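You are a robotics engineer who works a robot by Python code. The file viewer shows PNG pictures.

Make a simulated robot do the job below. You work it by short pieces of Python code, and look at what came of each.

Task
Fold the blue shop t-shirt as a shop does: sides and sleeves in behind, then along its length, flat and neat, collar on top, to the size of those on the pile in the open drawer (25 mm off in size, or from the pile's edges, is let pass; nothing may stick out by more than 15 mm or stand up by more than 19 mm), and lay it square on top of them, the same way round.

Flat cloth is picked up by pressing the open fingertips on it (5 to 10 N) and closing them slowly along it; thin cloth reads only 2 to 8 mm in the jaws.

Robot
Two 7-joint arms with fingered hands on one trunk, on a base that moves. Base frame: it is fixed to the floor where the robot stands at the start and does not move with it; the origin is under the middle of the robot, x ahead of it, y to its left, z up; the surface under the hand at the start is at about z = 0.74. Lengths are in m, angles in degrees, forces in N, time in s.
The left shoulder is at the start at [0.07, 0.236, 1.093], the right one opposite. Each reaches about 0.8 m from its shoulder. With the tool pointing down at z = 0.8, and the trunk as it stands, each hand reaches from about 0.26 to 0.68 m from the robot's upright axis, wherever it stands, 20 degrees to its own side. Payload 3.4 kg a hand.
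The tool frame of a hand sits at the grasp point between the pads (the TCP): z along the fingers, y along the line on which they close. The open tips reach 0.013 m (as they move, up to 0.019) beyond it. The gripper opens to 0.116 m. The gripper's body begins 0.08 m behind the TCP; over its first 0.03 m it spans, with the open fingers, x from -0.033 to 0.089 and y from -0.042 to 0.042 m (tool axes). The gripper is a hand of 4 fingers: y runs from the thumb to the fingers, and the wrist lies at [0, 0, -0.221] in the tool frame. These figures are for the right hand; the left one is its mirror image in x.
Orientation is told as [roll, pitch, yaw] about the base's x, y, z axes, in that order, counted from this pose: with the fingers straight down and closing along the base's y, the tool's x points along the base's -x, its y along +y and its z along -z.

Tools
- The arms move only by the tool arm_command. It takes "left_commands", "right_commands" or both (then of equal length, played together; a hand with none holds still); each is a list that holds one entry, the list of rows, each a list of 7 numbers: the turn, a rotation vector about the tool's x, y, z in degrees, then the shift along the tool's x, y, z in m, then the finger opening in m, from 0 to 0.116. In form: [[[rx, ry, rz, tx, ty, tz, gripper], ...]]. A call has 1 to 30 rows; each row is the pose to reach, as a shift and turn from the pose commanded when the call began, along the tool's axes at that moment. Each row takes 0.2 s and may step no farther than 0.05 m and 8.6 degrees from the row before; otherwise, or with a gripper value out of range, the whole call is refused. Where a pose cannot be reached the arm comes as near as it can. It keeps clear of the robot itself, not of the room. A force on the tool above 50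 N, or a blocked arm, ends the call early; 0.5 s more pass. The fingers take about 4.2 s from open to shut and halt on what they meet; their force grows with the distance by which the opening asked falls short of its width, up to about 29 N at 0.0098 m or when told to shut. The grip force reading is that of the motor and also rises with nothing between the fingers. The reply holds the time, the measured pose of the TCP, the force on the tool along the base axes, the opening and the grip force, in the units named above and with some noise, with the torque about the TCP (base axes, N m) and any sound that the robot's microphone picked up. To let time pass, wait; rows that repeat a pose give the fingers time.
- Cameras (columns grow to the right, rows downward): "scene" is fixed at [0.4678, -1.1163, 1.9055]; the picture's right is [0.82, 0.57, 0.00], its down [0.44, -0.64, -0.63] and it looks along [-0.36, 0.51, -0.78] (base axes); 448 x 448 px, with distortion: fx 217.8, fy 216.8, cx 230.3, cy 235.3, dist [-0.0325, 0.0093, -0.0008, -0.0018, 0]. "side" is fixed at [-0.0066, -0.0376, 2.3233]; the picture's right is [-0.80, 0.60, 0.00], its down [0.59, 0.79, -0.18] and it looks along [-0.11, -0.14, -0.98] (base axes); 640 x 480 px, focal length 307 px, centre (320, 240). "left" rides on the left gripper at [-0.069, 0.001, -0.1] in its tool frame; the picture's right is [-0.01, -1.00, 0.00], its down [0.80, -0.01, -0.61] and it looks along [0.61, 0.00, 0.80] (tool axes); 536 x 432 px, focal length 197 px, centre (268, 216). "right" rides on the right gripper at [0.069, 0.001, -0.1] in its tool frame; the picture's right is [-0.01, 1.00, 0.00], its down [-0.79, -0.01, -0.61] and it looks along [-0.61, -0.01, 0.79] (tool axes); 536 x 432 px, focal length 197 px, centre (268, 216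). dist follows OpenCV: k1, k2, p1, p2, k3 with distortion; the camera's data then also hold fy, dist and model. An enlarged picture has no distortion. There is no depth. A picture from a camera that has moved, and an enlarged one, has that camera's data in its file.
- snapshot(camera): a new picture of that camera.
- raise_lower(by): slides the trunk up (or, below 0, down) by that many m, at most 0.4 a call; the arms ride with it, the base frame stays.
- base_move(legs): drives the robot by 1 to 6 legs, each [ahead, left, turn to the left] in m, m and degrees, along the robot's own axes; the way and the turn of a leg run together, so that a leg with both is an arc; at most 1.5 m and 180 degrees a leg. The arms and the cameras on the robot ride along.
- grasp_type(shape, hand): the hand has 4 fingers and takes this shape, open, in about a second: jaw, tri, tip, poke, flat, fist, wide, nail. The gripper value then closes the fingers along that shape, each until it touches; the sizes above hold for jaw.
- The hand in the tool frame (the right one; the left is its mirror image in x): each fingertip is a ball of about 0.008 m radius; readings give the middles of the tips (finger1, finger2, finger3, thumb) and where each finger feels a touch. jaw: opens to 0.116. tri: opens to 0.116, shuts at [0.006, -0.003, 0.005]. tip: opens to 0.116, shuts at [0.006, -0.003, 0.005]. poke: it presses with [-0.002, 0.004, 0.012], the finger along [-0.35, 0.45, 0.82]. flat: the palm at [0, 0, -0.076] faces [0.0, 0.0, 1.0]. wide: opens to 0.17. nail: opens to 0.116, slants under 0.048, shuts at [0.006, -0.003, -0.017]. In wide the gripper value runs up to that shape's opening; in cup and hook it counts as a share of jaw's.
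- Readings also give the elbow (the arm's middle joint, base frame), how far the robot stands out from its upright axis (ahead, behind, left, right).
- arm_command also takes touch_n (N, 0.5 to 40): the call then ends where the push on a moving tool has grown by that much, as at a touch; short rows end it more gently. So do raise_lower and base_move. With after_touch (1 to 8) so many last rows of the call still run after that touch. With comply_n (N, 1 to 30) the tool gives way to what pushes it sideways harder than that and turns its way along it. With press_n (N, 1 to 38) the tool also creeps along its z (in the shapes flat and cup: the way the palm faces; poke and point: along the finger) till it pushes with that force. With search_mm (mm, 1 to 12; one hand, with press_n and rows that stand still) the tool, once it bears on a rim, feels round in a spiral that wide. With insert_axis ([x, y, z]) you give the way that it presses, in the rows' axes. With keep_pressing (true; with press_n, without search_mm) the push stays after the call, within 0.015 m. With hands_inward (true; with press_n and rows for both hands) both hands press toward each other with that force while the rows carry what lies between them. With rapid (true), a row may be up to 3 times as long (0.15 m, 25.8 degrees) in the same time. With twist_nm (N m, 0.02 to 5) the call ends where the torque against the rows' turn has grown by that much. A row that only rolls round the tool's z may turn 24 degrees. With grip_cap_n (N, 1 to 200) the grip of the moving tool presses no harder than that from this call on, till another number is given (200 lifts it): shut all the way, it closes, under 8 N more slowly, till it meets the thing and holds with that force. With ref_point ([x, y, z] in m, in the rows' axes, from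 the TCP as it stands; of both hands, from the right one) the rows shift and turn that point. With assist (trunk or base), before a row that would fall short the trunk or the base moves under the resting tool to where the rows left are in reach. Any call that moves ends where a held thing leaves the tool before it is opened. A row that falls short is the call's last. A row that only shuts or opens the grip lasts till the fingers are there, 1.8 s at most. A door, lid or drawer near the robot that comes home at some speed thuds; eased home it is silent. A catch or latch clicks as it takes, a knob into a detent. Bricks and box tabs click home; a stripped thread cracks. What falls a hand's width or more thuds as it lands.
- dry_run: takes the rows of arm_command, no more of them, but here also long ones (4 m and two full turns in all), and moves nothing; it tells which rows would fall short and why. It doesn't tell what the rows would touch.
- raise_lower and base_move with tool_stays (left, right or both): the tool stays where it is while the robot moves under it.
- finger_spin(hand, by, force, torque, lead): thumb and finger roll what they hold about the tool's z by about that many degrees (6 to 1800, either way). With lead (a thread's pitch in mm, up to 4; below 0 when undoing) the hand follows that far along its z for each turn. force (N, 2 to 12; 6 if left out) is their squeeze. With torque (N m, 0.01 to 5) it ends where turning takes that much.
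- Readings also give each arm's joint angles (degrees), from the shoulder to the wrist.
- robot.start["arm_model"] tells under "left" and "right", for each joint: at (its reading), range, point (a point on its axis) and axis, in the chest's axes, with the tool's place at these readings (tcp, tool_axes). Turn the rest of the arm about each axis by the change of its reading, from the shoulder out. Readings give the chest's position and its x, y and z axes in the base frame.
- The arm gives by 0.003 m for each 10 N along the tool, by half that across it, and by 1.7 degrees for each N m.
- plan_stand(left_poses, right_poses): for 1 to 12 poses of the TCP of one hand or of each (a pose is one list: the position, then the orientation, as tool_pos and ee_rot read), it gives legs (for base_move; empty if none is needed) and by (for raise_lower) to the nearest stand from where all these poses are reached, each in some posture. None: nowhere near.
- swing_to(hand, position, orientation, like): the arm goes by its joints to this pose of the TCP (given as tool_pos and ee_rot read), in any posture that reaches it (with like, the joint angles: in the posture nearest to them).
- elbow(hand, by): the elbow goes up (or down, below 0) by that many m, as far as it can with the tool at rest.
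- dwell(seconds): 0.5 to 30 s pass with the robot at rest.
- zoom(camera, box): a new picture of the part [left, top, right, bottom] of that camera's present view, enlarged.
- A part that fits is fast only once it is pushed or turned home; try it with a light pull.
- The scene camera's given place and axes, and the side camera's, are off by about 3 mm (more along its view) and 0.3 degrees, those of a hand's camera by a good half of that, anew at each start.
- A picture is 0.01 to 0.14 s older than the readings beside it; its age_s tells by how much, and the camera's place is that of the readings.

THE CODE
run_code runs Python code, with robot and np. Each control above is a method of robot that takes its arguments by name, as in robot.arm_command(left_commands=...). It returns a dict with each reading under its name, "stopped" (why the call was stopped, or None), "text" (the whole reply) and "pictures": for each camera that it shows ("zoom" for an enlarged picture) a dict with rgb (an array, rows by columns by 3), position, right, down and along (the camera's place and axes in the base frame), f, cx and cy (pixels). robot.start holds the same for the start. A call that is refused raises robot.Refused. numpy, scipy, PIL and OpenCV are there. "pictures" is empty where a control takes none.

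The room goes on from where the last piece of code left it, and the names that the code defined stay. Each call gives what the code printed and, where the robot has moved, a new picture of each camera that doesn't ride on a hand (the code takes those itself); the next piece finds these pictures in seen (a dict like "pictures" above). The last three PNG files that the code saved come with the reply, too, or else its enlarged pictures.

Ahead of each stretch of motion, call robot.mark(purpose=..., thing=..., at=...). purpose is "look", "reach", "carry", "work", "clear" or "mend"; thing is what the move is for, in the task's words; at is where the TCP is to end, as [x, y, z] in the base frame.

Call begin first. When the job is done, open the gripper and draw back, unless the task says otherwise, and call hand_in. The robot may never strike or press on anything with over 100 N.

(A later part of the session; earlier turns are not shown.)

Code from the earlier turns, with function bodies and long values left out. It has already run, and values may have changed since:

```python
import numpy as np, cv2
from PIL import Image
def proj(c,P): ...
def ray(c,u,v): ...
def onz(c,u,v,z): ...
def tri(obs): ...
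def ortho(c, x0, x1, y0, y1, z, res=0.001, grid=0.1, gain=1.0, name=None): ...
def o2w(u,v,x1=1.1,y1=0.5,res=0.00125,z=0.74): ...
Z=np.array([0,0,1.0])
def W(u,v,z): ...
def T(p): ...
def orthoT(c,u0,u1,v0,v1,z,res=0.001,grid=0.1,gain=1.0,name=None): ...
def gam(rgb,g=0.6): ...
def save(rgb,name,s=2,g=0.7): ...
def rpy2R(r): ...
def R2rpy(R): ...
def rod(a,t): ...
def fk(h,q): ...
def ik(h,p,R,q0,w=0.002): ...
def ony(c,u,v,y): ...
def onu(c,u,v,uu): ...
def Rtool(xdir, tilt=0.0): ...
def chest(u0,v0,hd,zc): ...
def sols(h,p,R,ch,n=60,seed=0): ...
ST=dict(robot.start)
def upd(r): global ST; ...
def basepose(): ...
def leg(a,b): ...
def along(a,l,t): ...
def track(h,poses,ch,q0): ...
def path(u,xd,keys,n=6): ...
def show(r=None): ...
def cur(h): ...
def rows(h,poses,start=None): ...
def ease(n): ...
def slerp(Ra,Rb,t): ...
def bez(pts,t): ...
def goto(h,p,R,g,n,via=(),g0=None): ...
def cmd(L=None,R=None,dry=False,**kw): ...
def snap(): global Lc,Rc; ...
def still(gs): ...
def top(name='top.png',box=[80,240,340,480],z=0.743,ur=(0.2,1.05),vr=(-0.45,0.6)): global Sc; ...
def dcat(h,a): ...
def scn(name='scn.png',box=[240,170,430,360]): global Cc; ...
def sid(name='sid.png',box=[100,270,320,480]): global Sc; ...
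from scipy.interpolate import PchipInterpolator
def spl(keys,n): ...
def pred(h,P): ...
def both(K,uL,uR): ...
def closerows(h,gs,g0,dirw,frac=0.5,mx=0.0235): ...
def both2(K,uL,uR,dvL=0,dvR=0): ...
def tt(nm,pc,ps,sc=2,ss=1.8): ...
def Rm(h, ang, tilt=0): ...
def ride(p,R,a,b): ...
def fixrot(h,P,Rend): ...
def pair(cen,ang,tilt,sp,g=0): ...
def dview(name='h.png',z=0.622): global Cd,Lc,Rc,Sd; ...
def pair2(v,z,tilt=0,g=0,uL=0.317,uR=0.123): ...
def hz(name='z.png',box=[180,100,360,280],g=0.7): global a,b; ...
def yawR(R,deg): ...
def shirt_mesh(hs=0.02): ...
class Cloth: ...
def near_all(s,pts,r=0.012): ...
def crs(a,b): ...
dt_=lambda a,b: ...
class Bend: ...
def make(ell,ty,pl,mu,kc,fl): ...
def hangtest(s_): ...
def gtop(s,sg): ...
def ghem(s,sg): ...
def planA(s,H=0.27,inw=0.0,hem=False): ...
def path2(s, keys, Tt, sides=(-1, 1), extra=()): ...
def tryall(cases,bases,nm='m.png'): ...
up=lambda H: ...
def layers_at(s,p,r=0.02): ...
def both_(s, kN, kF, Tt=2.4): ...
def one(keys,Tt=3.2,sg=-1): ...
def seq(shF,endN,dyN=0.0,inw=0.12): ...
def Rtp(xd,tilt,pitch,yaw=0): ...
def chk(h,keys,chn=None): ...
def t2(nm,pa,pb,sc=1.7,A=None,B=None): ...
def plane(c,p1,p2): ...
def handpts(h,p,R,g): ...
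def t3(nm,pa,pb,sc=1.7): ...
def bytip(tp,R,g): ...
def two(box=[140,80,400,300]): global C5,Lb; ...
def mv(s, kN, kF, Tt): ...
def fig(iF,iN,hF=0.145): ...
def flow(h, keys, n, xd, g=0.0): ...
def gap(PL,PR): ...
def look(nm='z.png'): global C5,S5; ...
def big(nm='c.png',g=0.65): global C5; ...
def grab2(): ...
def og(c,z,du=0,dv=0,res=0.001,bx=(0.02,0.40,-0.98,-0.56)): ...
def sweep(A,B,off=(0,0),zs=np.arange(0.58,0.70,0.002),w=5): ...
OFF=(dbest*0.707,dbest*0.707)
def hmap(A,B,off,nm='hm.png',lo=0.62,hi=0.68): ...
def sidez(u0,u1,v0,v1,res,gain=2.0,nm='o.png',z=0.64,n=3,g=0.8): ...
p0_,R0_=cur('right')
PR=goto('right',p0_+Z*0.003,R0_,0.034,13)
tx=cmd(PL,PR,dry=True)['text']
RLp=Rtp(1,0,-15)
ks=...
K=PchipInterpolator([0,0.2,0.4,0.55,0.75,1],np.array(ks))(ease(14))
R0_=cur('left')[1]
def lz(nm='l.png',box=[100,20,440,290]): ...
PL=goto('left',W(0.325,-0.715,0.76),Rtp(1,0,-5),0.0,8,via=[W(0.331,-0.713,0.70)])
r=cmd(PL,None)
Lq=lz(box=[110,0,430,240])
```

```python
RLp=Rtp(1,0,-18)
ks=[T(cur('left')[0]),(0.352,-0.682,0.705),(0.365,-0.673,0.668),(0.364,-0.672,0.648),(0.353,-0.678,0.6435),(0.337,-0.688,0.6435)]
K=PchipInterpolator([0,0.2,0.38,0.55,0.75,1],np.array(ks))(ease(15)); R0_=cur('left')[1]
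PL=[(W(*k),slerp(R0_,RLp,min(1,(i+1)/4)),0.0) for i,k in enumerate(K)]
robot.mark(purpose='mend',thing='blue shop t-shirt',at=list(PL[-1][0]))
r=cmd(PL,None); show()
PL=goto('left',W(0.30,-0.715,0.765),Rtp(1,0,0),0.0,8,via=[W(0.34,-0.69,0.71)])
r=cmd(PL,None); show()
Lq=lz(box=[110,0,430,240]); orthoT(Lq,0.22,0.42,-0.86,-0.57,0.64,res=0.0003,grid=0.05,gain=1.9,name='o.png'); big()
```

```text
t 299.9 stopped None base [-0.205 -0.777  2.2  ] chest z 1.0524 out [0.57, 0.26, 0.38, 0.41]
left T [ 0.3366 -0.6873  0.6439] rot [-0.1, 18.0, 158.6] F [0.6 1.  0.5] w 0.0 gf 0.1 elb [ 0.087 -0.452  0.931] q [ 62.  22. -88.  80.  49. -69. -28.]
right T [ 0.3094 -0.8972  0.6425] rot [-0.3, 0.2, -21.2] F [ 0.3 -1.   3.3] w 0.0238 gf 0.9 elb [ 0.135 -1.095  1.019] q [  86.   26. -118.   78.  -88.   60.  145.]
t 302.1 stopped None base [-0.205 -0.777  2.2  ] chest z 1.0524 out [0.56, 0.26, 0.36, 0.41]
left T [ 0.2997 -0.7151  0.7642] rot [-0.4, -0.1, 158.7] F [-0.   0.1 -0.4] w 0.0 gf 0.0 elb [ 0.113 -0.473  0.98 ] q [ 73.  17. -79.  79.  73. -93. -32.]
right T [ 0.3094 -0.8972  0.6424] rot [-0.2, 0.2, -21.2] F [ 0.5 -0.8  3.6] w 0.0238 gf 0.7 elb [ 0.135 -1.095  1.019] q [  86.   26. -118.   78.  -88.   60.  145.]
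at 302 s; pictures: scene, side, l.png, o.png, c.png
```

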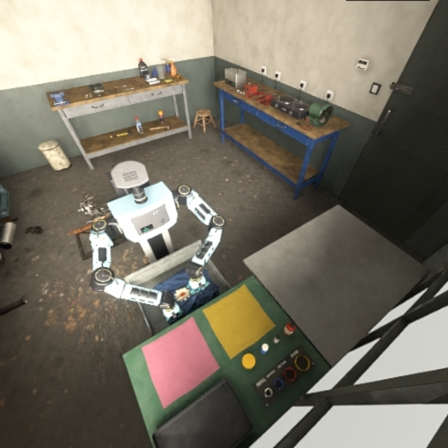

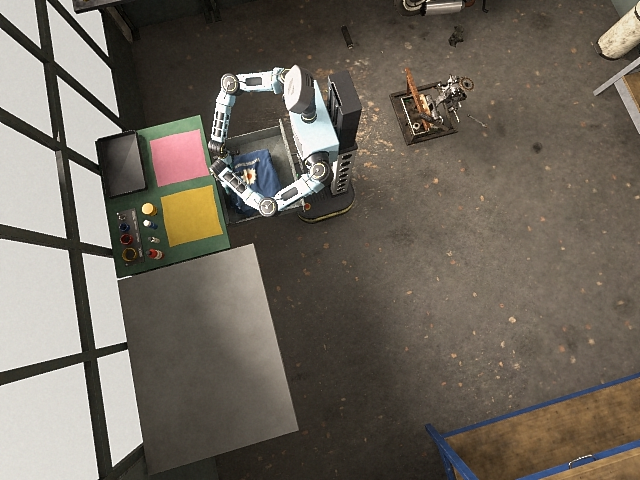

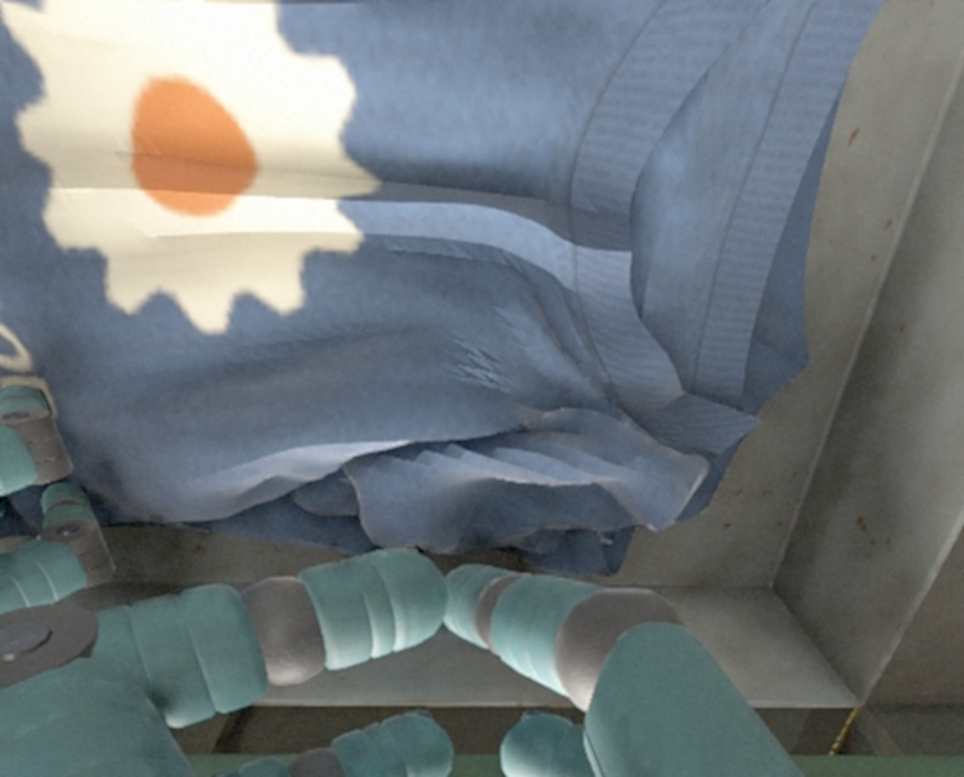

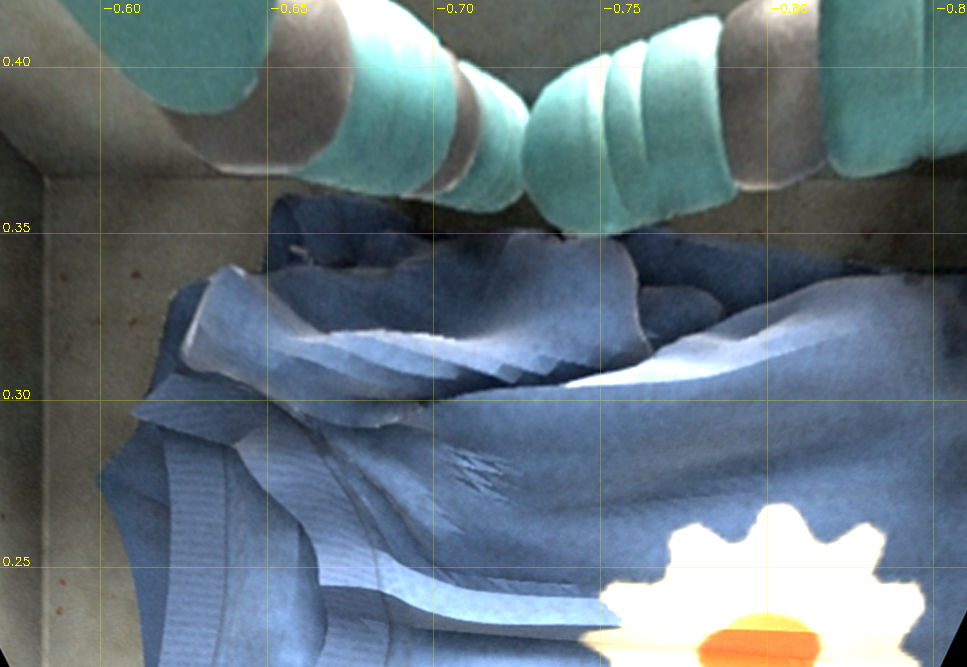

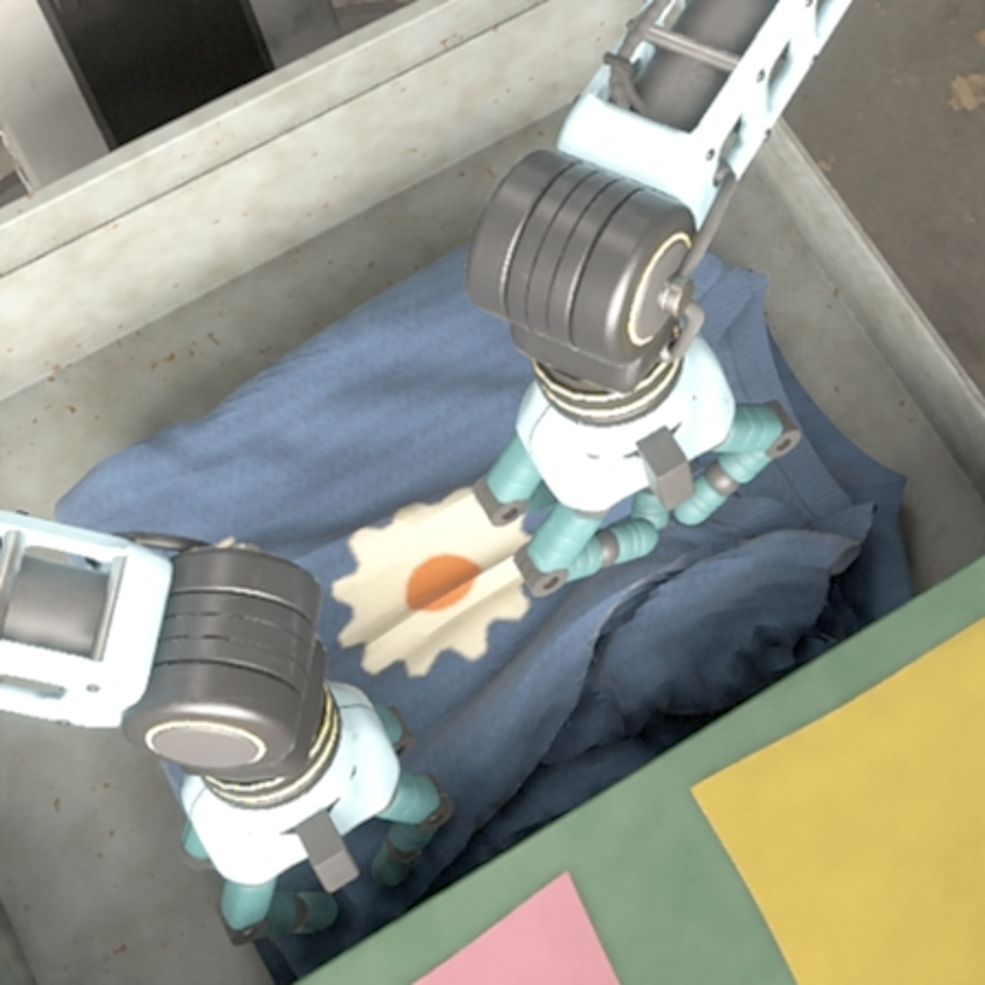

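```python
import inspect
show()
```

```text
t 302.1 stopped None base [-0.205 -0.777  2.2  ] chest z 1.0524 out [0.56, 0.26, 0.36, 0.41]
left T [ 0.2997 -0.7151  0.7642] rot [-0.4, -0.1, 158.7] F [-0.   0.1 -0.4] w 0.0 gf 0.0 elb [ 0.113 -0.473  0.98 ] q [ 73.  17. -79.  79.  73. -93. -32.]
right T [ 0.3094 -0.8972  0.6424] rot [-0.2, 0.2, -21.2] F [ 0.5 -0.8  3.6] w 0.0238 gf 0.7 elb [ 0.135 -1.095  1.019] q [  86.   26. -118.   78.  -88.   60.  145.]
at 302 s; pictures: none, as the robot has not moved
```

```python
dview(z=0.635); big(); look()
```

```text
at 302 s; pictures: h.png, c.png, z.png
```

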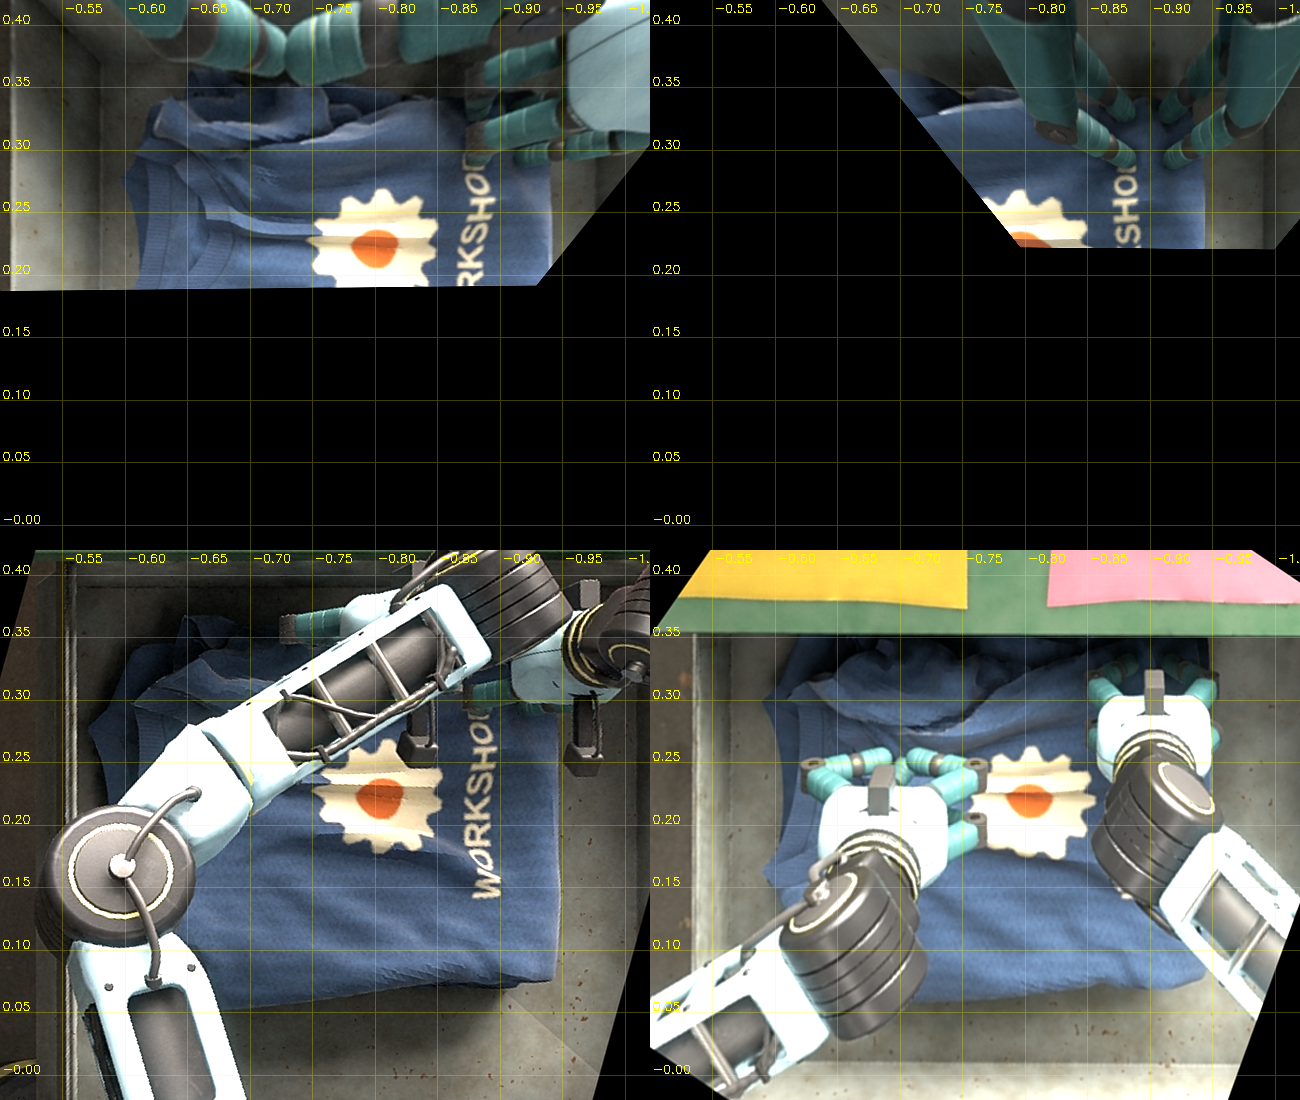

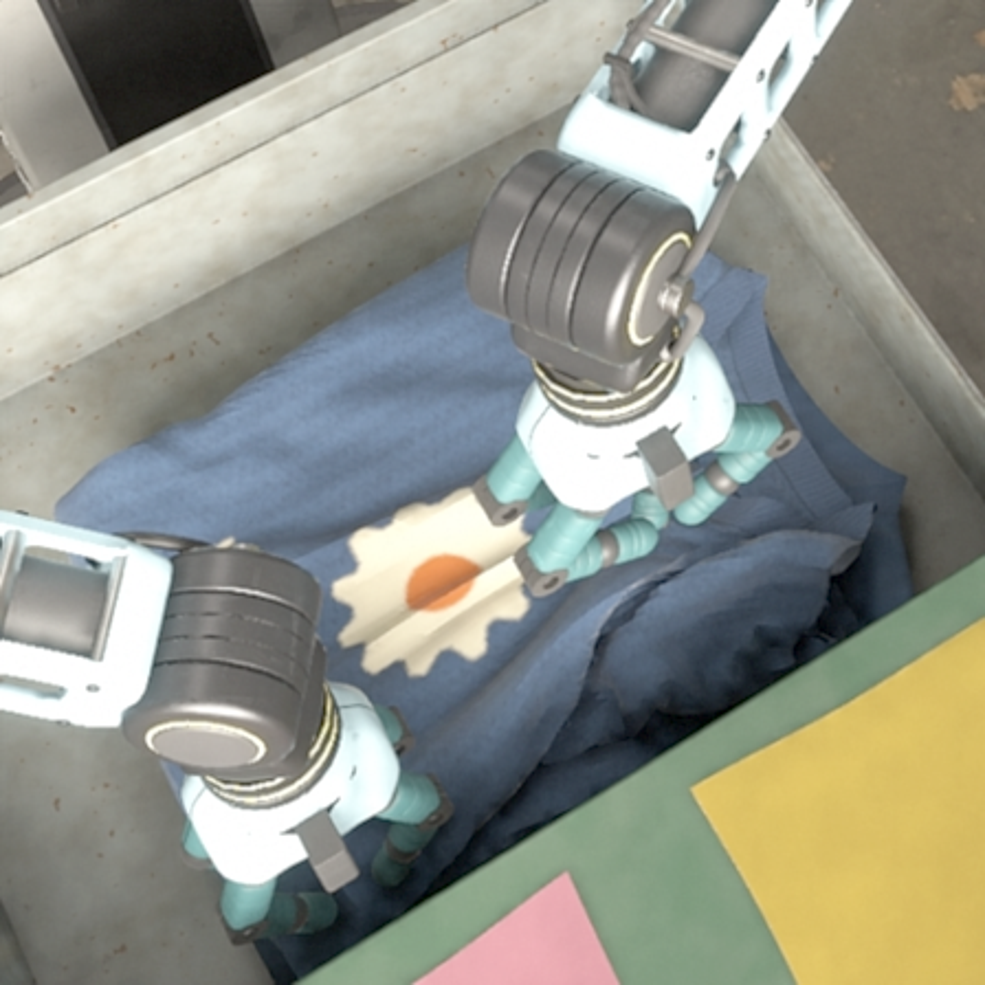

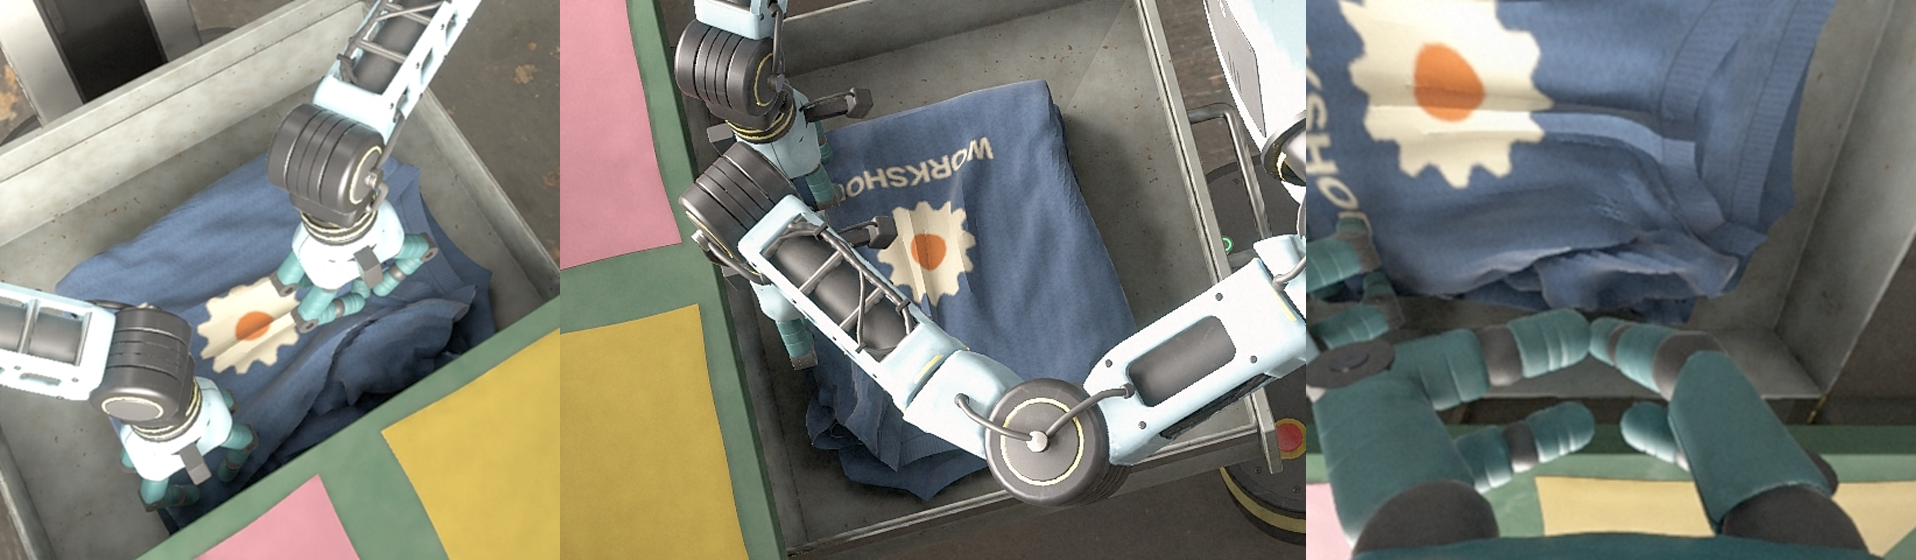

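```python
c=lz('l.png',box=[150,90,400,230])
P_=proj(seen['scene'],W(0.31,-0.71,0.645)); a_,b_=int(P_[0]),int(P_[1])
Cs=[robot.zoom(camera='scene',box=[a_-22,b_-22,a_+22,b_+22])['pictures']['zoom'] for _ in range(4)]
save(np.mean([c['rgb'] for c in Cs],0).astype(np.uint8),'c.png',2.2,0.55)
c=robot.zoom(camera='right',box=[0,80,260,260])['pictures']['zoom']; save(c['rgb'],'r.png',1.8,0.6)
```

```text
at 302 s; pictures: l.png, c.png, r.png
```

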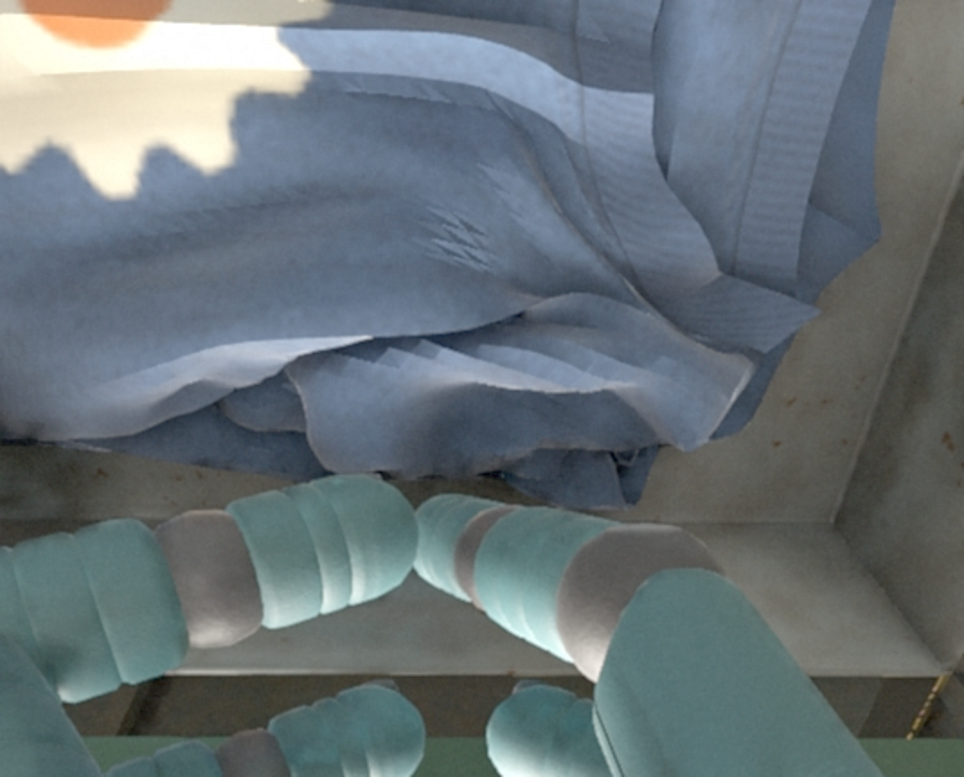

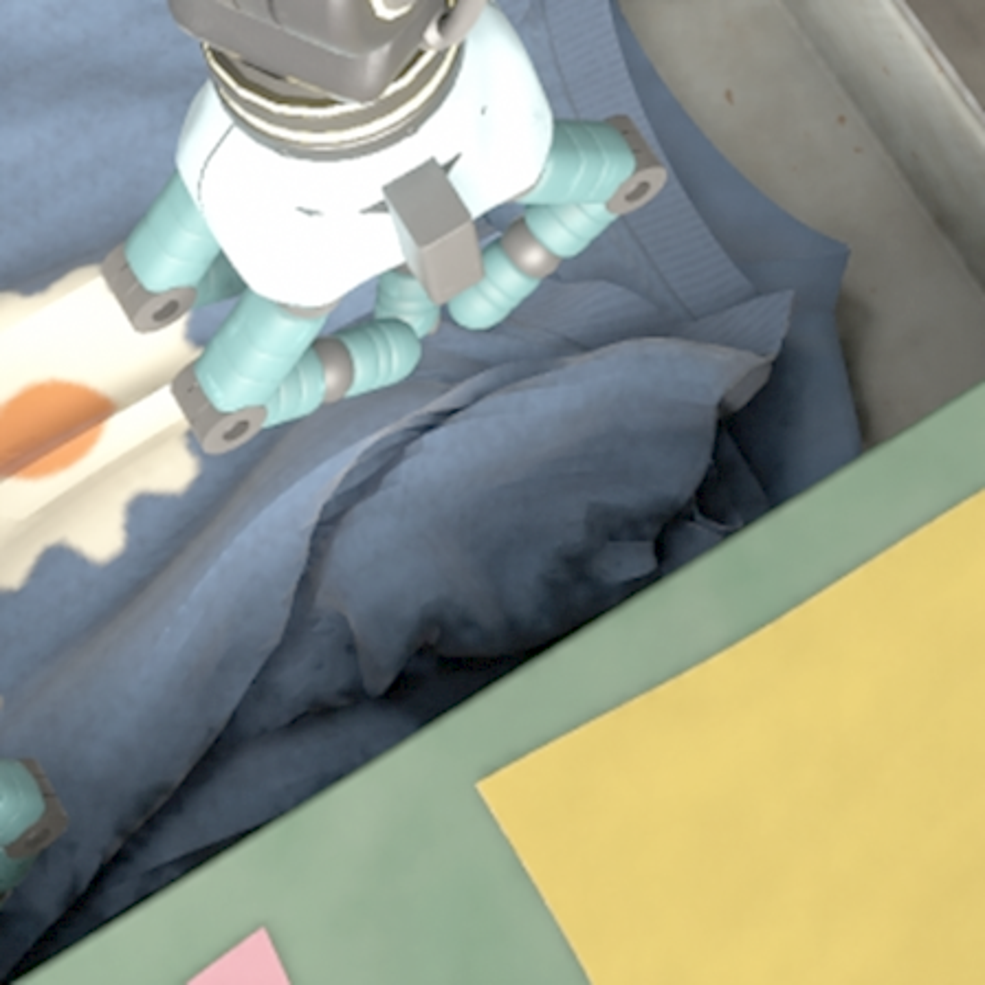

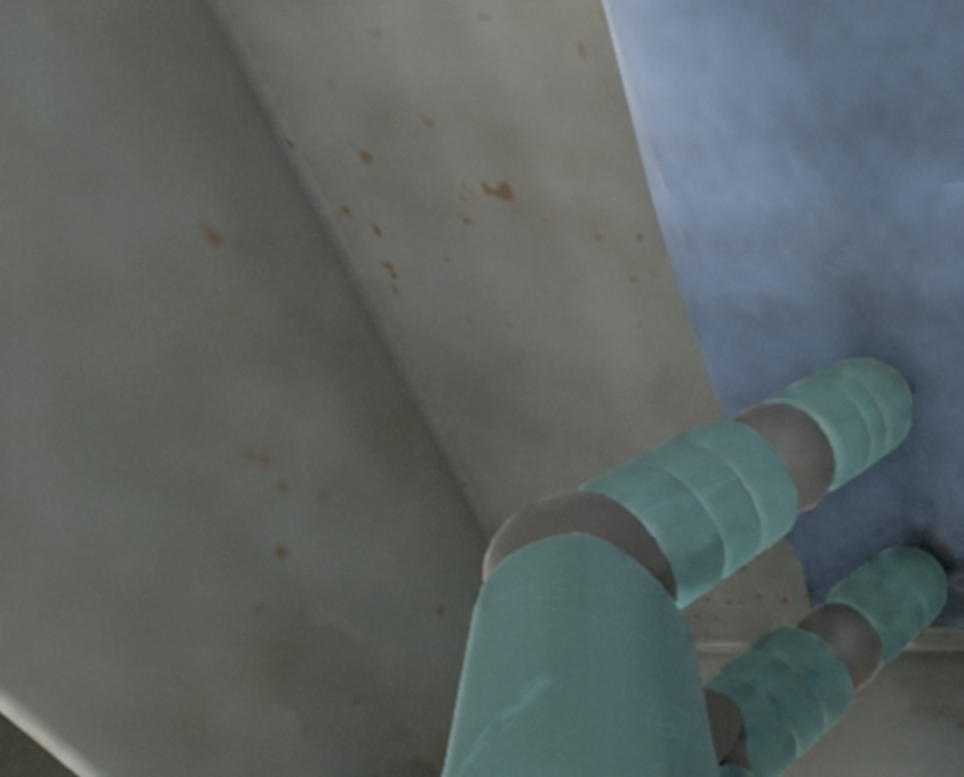

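```python
print(OFF)
Lz=robot.zoom(camera='left',box=[150,90,400,230])['pictures']['zoom']; Cz=Cs[0]
print(Lz['rgb'].shape,Cz['rgb'].shape, T(np.array(Lz['position'])), T(np.array(Cz['position'])), T(np.array(seen['side']['position'])))
```

```text
(np.float64(0.0), np.float64(0.0))
(432, 536, 3) (448, 448, 3) [ 0.2316 -0.7162  0.8648] [ 0.8413 -0.8701  1.9055] [ 0.0075 -0.0374  2.3233]
at 302 s; pictures: 509_zoom.png
```

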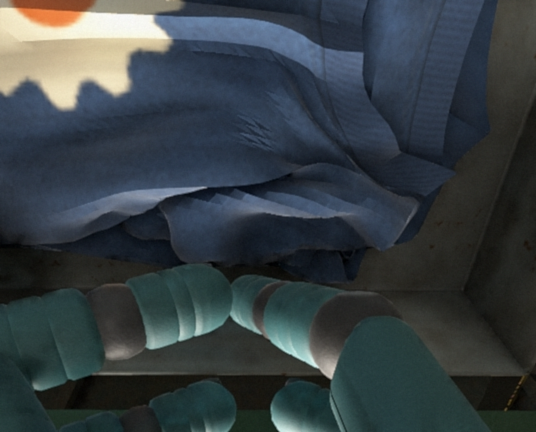

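```python
pairs={'collar tip':((820,313),(793,292)),'shoulder a':((755,362),(772,362)),'shoulder b':((695,448),(722,410)),'flap up':((288,368),(318,600)),'flap low':((325,468),(378,692)),'pile tip':((880,238),(850,247)),'collar notch':((718,275),(680,322)),'junc':((525,315),(425,425))}
for k,(a_,b_) in pairs.items():
    p,e=tri([(Lz,a_[0]/1.8,a_[1]/1.8),(Cz,b_[0]/2.2,b_[1]/2.2)]); print(k,np.round(T(p),3),np.round(e,4))
Lav=[robot.zoom(camera='left',box=[120,60,420,260])['pictures']['zoom'] for _ in range(4)]
av=lambda L:dict(L[0],rgb=np.mean([c['rgb'] for c in L],0).astype(np.float32))
La=av(Lav); Ca=av(Cs)
ims=[]
for z in (0.63,0.645,0.66):
    ims.append(np.hstack([orthoT(dict(c,rgb=(255*(c['rgb']/255)**0.6).astype(np.uint8)),0.24,0.39,-0.86,-0.57,z,res=0.0004,grid=0.025,gain=1.0) for c in (La,Ca)]))
Image.fromarray(np.vstack(ims)).save('o.png')
```

```text
collar tip [ 0.299 -0.607  0.633] [0.0016 0.0016]
shoulder a [ 0.314 -0.623  0.632] [0.0018 0.0018]
shoulder b [ 0.33  -0.647  0.66 ] [0.0024 0.0024]
flap up [ 0.311 -0.764  0.647] [0.001 0.001]
flap low [ 0.343 -0.76   0.647] [0.0042 0.0042]
pile tip [ 0.284 -0.581  0.603] [0.001 0.001]
collar notch [ 0.289 -0.639  0.631] [0.001 0.001]
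junc [ 0.29  -0.708  0.664] [0.011 0.011]
at 302 s; pictures: o.png
```

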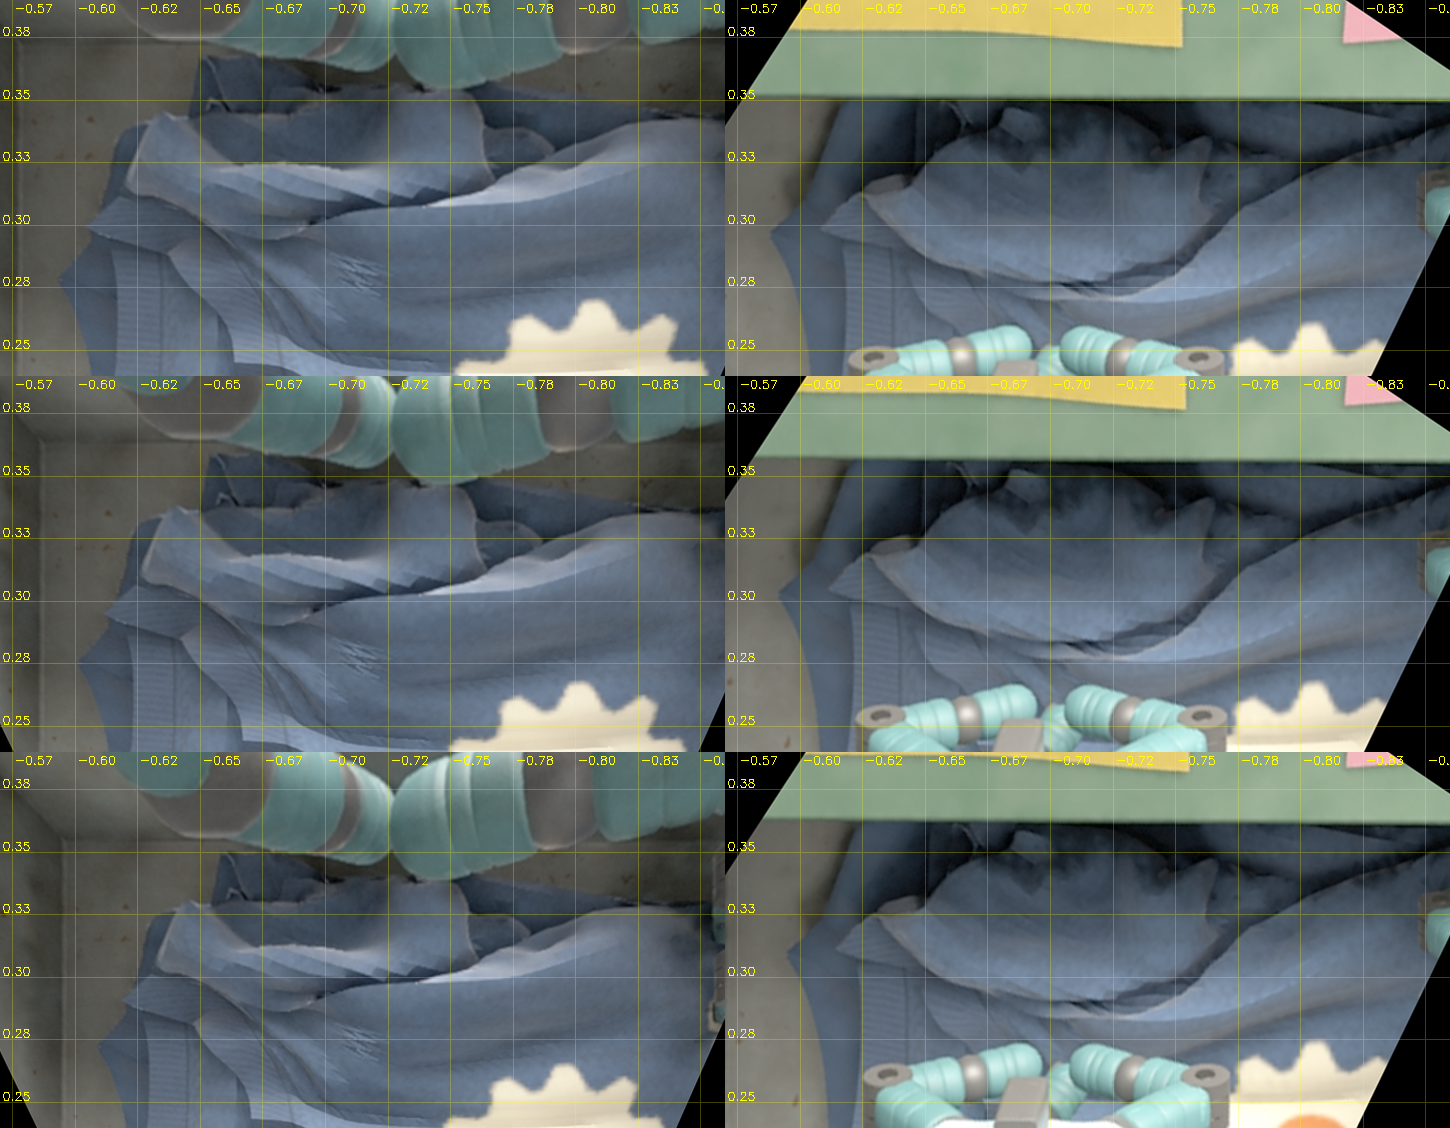

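```python
robot.mark(purpose='mend',thing='blue shop t-shirt',at=list(W(0.334,-0.715,0.646)))
upd(robot.grasp_type(shape='jaw',hand='left'))
t0=T(cur('left')[0]); print(t0, ST['left_grip_width'])
keys=[(*t0,0,0,0),(0.335,-0.715,0.73,0,-10,0),(0.356,-0.715,0.682,0,-15,0)]
PL=flow('left',keys,12,1,g=0.06)
PL=[(p,R,0.116+(0.06-0.116)*min(1,(i+1)/10)) for i,(p,R,g) in enumerate(PL)]
chk('left',[(p,R) for p,R,g in PL[3::4]]+[(W(0.334,-0.715,0.646),Rtp(1,0,-6))])
print(gap(PL,[cur('right')]*len(PL)))
for p,R,g in PL[3::2]+[(W(0.345,-0.715,0.655),Rtp(1,0,-12),0.06),(W(0.334,-0.715,0.644),Rtp(1,0,-6),0.06)]:
    q=np.array([T(x) for x in handpts('left',p,R,g)]); m=q[:,2]<0.745
    print(np.round(T(p),3),'max u below table top',np.round(q[m,0].max(),3) if m.any() else None)
print(cmd(PL,None,dry=True)['text'][:300])
```

```text
[ 0.2996 -0.7151  0.7643] 0.1145
left [ 0.322 -0.715  0.746] err 0.0000 [ 72.  17. -81.  78.  67. -87. -32.] [ 0.11 -0.47  0.97]
left [ 0.345 -0.715  0.712] err 0.0000 [ 70.  16. -84.  75.  60. -79. -32.] [ 0.11 -0.48  0.96]
left [ 0.356 -0.715  0.682] err 0.0000 [ 67.  14. -86.  71.  57. -73. -32.] [ 0.11 -0.49  0.95]
left [ 0.334 -0.715  0.646] err 0.0000 [ 64.  11. -85.  63.  63. -75. -38.] [ 0.1  -0.5   0.94]
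[0.091, 0.091, 0.091, 0.091, 0.092, 0.092, 0.09, 0.089, 0.089, 0.089, 0.088, 0.086]
Traceback (most recent call last):
  File "code134", line 10, in <module>
    q=np.array([T(x) for x in handpts('left',p,R,g)]); m=q[:,2]<0.745
                ~^^^
  File "code5", line 5, in T
    def T(p): p=np.asarray(p); return np.array([p@U,p@V,p@Z])
                                                ~^~
numpy._core._exceptions._UFuncNoLoopError: ufunc 'matmul' did not contain a loop with signature matching types (dtype('<U4'), dtype('float64')) -> None
at 303 s; pictures: scene, side
```

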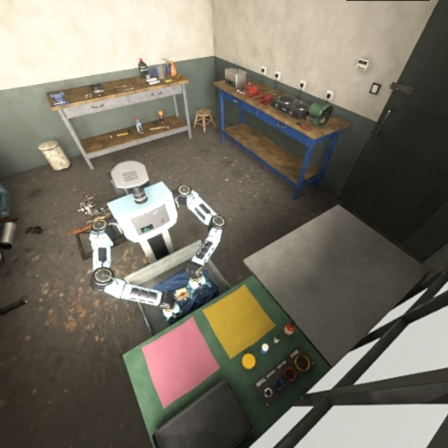

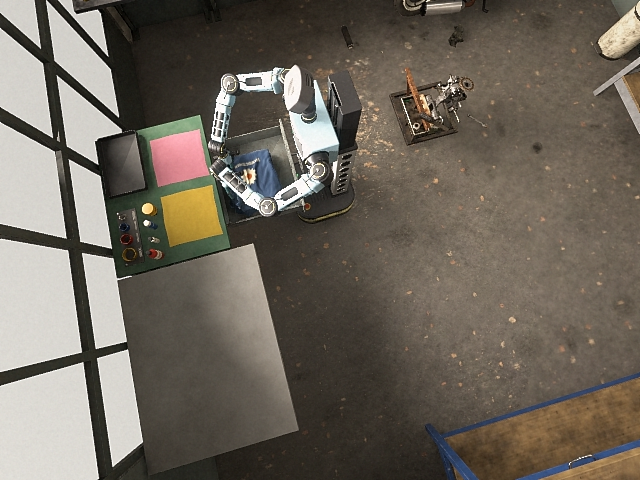

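```python
def maxu(p,R,g,h='left'):
    hp=handpts(h,p,R,g); out={}
    for k,v in hp.items():
        q=np.array([T(x) for x in np.atleast_2d(v)]); m=q[:,2]<0.745
        if m.any(): out[k]=round(float(q[m,0].max()),3)
    return out
for p,R,g in PL[3::2]+[(W(0.345,-0.715,0.655),Rtp(1,0,-12),0.06),(W(0.334,-0.715,0.644),Rtp(1,0,-6),0.06)]:
    print(np.round(T(p),3),maxu(p,R,g))
print(cmd(PL,None,dry=True)['text'][:300])
print({k:ST[k] for k in ST if 'left' in k and ('tip' in k or 'finger' in k)})
```

```text
[ 0.322 -0.715  0.746] {'tip+': 0.598, 'tip-': 0.558, 'tip+b': 0.563, 'tip-b': 0.523}
[ 0.335 -0.715  0.73 ] {'tip+': 0.608, 'tip-': 0.573, 'tip+b': 0.573, 'tip-b': 0.537}
[ 0.345 -0.715  0.712] {'tip+': 0.616, 'tip-': 0.584, 'tip+b': 0.581, 'tip-b': 0.549}
[ 0.352 -0.715  0.694] {'tip+': 0.62, 'tip-': 0.593, 'tip+b': 0.586, 'tip-b': 0.558, 'kn+b': 0.577, 'kn-b': 0.527}
[ 0.356 -0.715  0.682] {'tip+': 0.624, 'tip-': 0.596, 'tip+b': 0.589, 'tip-b': 0.562, 'kn+': 0.629, 'kn-': 0.578, 'kn+b': 0.58, 'kn-b': 0.53}
[ 0.345 -0.715  0.655] {'tip+': 0.614, 'tip-': 0.586, 'tip+b': 0.578, 'tip-b': 0.551, 'kn+': 0.621, 'kn-': 0.571, 'kn+b': 0.572, 'kn-b': 0.522, 'cam': 0.48}
[ 0.334 -0.715  0.644] {'tip+': 0.602, 'tip-': 0.575, 'tip+b': 0.568, 'tip-b': 0.54, 'kn+': 0.616, 'kn-': 0.566, 'kn+b': 0.566, 'kn-b': 0.516, 'cam': 0.478}
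every row is in reach
left fingertips at the last pose, as now bent (base frame): [[0.033, -0.849, 0.673], [0.067, -0.863, 0.683], [0.114, -0.744, 0.682], [0.081, -0.73, 0.673]]
{'left_fingertips': [[-0.0192, 0.064, 0.0052], [0.0191, 0.0643, 0.0053], [0.019, -0.0641, 0.0049], [-0.0182, -0.064, 0.0051]]}
at 303 s; pictures: scene, side
```

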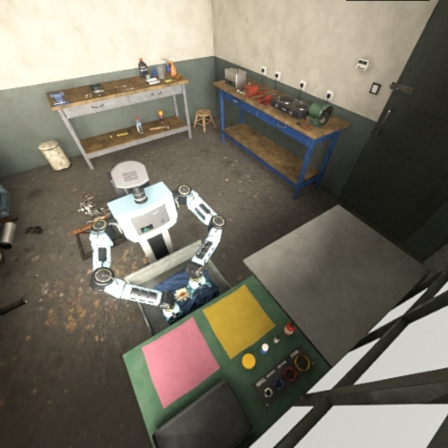

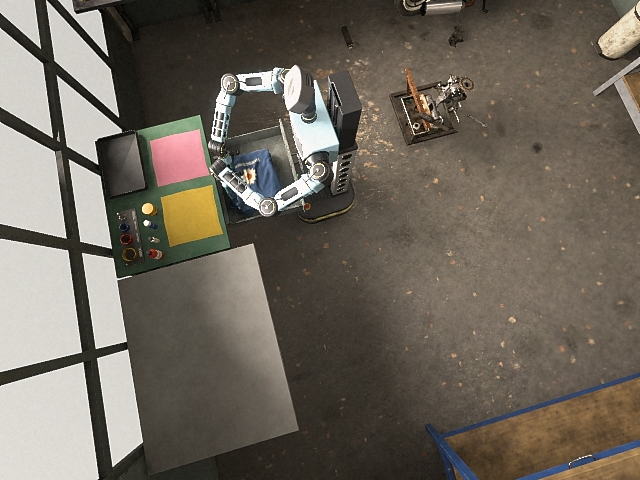

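```python
print(handpts('left',*PL[-1]))
r=cmd(PL,None); show(); print(ST['left_fingertips'])
lz('l.png',box=[100,40,440,300]); big()
```

```text
{'tip+': [0.376, -0.753, 0.682], 'tip-': [0.376, -0.677, 0.682], 'tip+b': [0.339, -0.753, 0.672], 'tip-b': [0.339, -0.677, 0.672], 'kn+': [0.369, -0.784, 0.737], 'kn-': [0.369, -0.646, 0.737], 'kn+b': [0.317, -0.784, 0.723], 'kn-b': [0.317, -0.646, 0.723], 'cam': [0.243, -0.715, 0.755], 'box': [0.381, -0.715, 0.802], 'wrist': [0.299, -0.715, 0.895]}
t 306.1 stopped None base [-0.205 -0.777  2.2  ] chest z 1.0527 out [0.59, 0.26, 0.34, 0.41]
left T [ 0.3565 -0.7161  0.6823] rot [0.3, 14.7, 158.8] F [-0.1  0.3  0.1] w 0.0591 gf 0.0 elb [ 0.105 -0.484  0.951] q [ 68.  15. -86.  72.  57. -73. -32.]
right T [ 0.3095 -0.8973  0.6425] rot [-0.2, 0.2, -21.2] F [ 0.5 -0.7  3.7] w 0.0238 gf 0.8 elb [ 0.135 -1.095  1.019] q [  86.   26. -118.   78.  -88.   60.  145.]
[[-0.0187, 0.0375, 0.0043], [0.0193, 0.0381, 0.0047], [0.0198, -0.0383, 0.0038], [-0.0191, -0.038, 0.0039]]
at 306 s; pictures: scene, side, l.png, c.png
```

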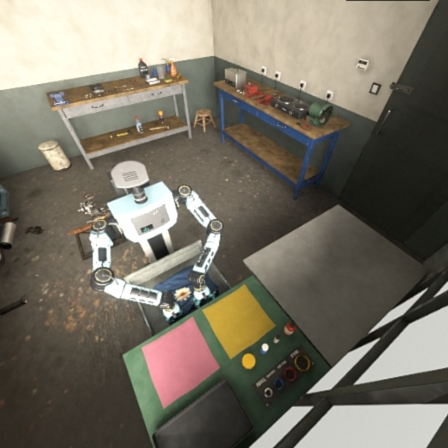

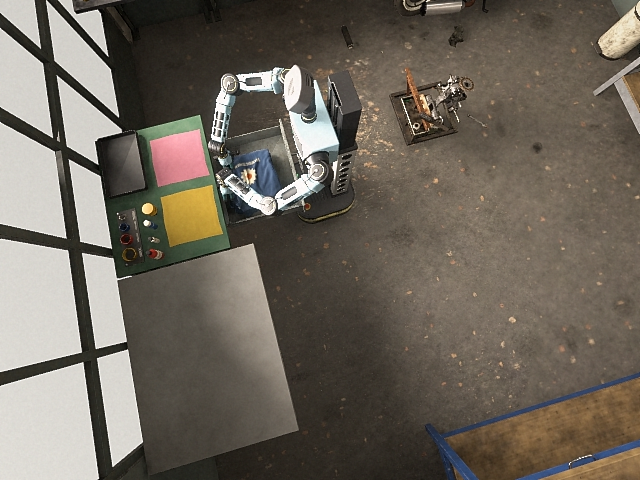

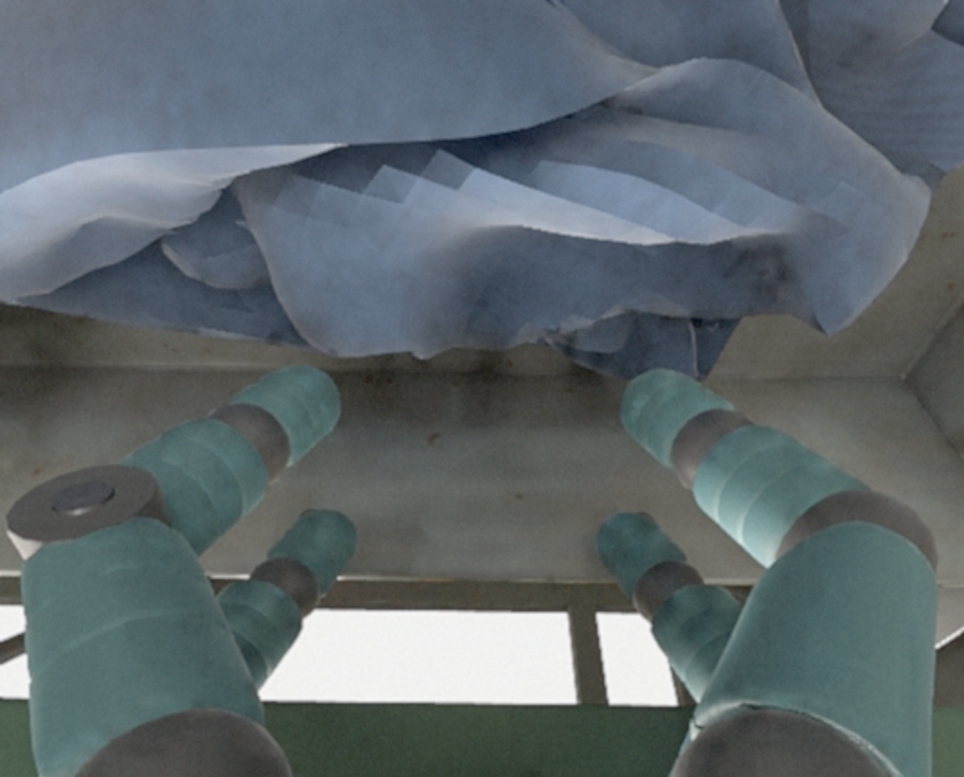

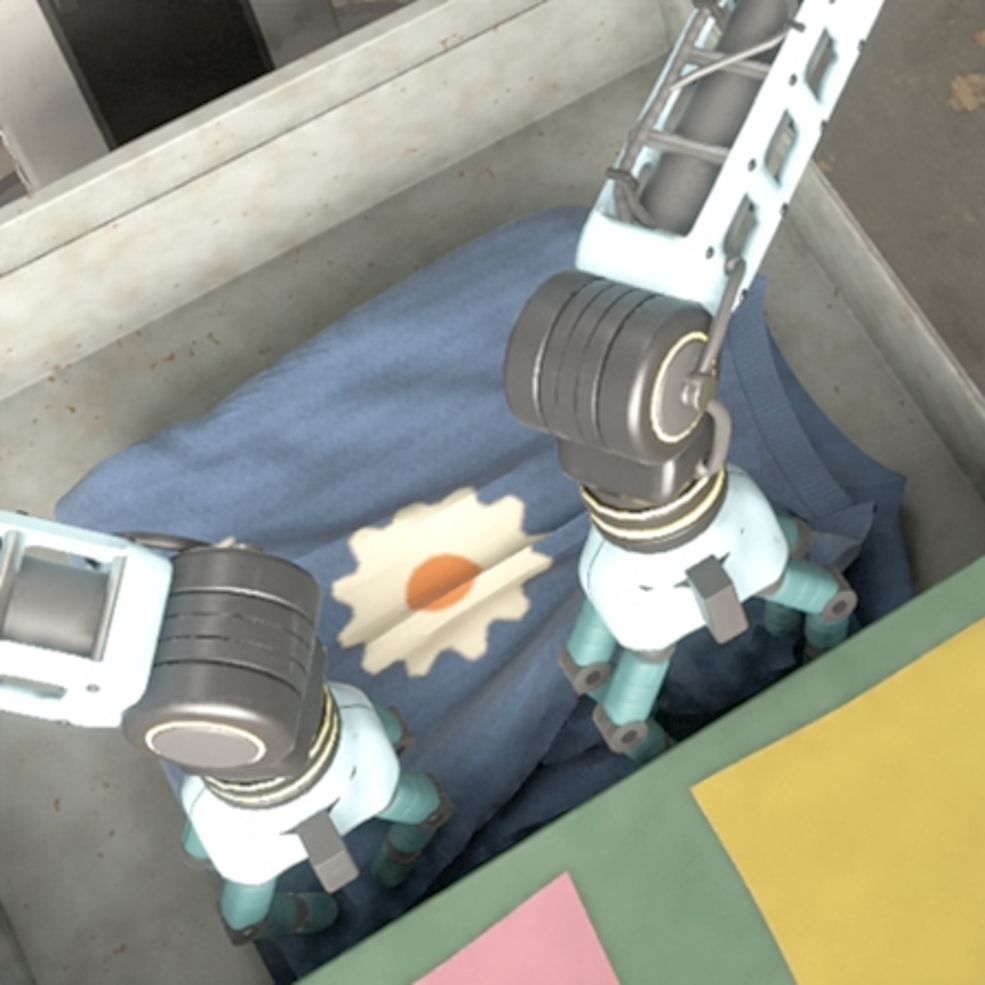

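```python
L2=robot.zoom(camera='left',box=[100,40,440,300])['pictures']['zoom']
pairs={'flap up':((288,368),(232,183)),'flap low':((325,468),(325,352)),'sh b':((695,448),(830,332)),'c2 l':((465,380),(497,225)),'junc':((525,315),(607,100)),'c2 r':((630,387),(780,232)),'hem':((637,502),(705,378)),'lobe':((220,405),(162,245)),'c1':((372,338),(345,145)),'sh a':((755,362),(928,190)),'notch':((718,275),(948,2)),'mid':((570,450),(640,310))}
for k,(a_,b_) in pairs.items():
    p,e=tri([(Lz,a_[0]/1.8,a_[1]/1.8),(L2,b_[0]/1.8,b_[1]/1.8)]); print(k,np.round(T(p),3),np.round(e,4))
ims=[]
for z in (0.635,0.65,0.665):
    ims.append(np.hstack([orthoT(dict(c,rgb=(255*(c['rgb']/255)**0.6).astype(np.uint8)),0.25,0.39,-0.86,-0.57,z,res=0.0004,grid=0.025,gain=1.0) for c in (La,L2)]))
Image.fromarray(np.vstack(ims)).save('o.png')
```

```text
flap up [ 0.31  -0.763  0.647] [0.0007 0.0007]
flap low [ 0.341 -0.753  0.653] [0.002 0.002]
sh b [ 0.329 -0.645  0.662] [0.0007 0.0007]
c2 l [ 0.303 -0.713  0.677] [0.0007 0.0007]
junc [ 0.295 -0.695  0.651] [0.0001 0.0001]
c2 r [ 0.306 -0.669  0.671] [0.0002 0.0002]
hem [ 0.364 -0.651  0.632] [0.0009 0.0009]
lobe [ 0.328 -0.789  0.635] [0. 0.]
c1 [ 0.296 -0.736  0.669] [0.0002 0.0002]
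sh a [ 0.313 -0.622  0.635] [0.0006 0.0006]
notch [ 0.285 -0.643  0.644] [0.0011 0.0011]
mid [ 0.342 -0.676  0.636] [0.0002 0.0002]
at 306 s; pictures: o.png
```

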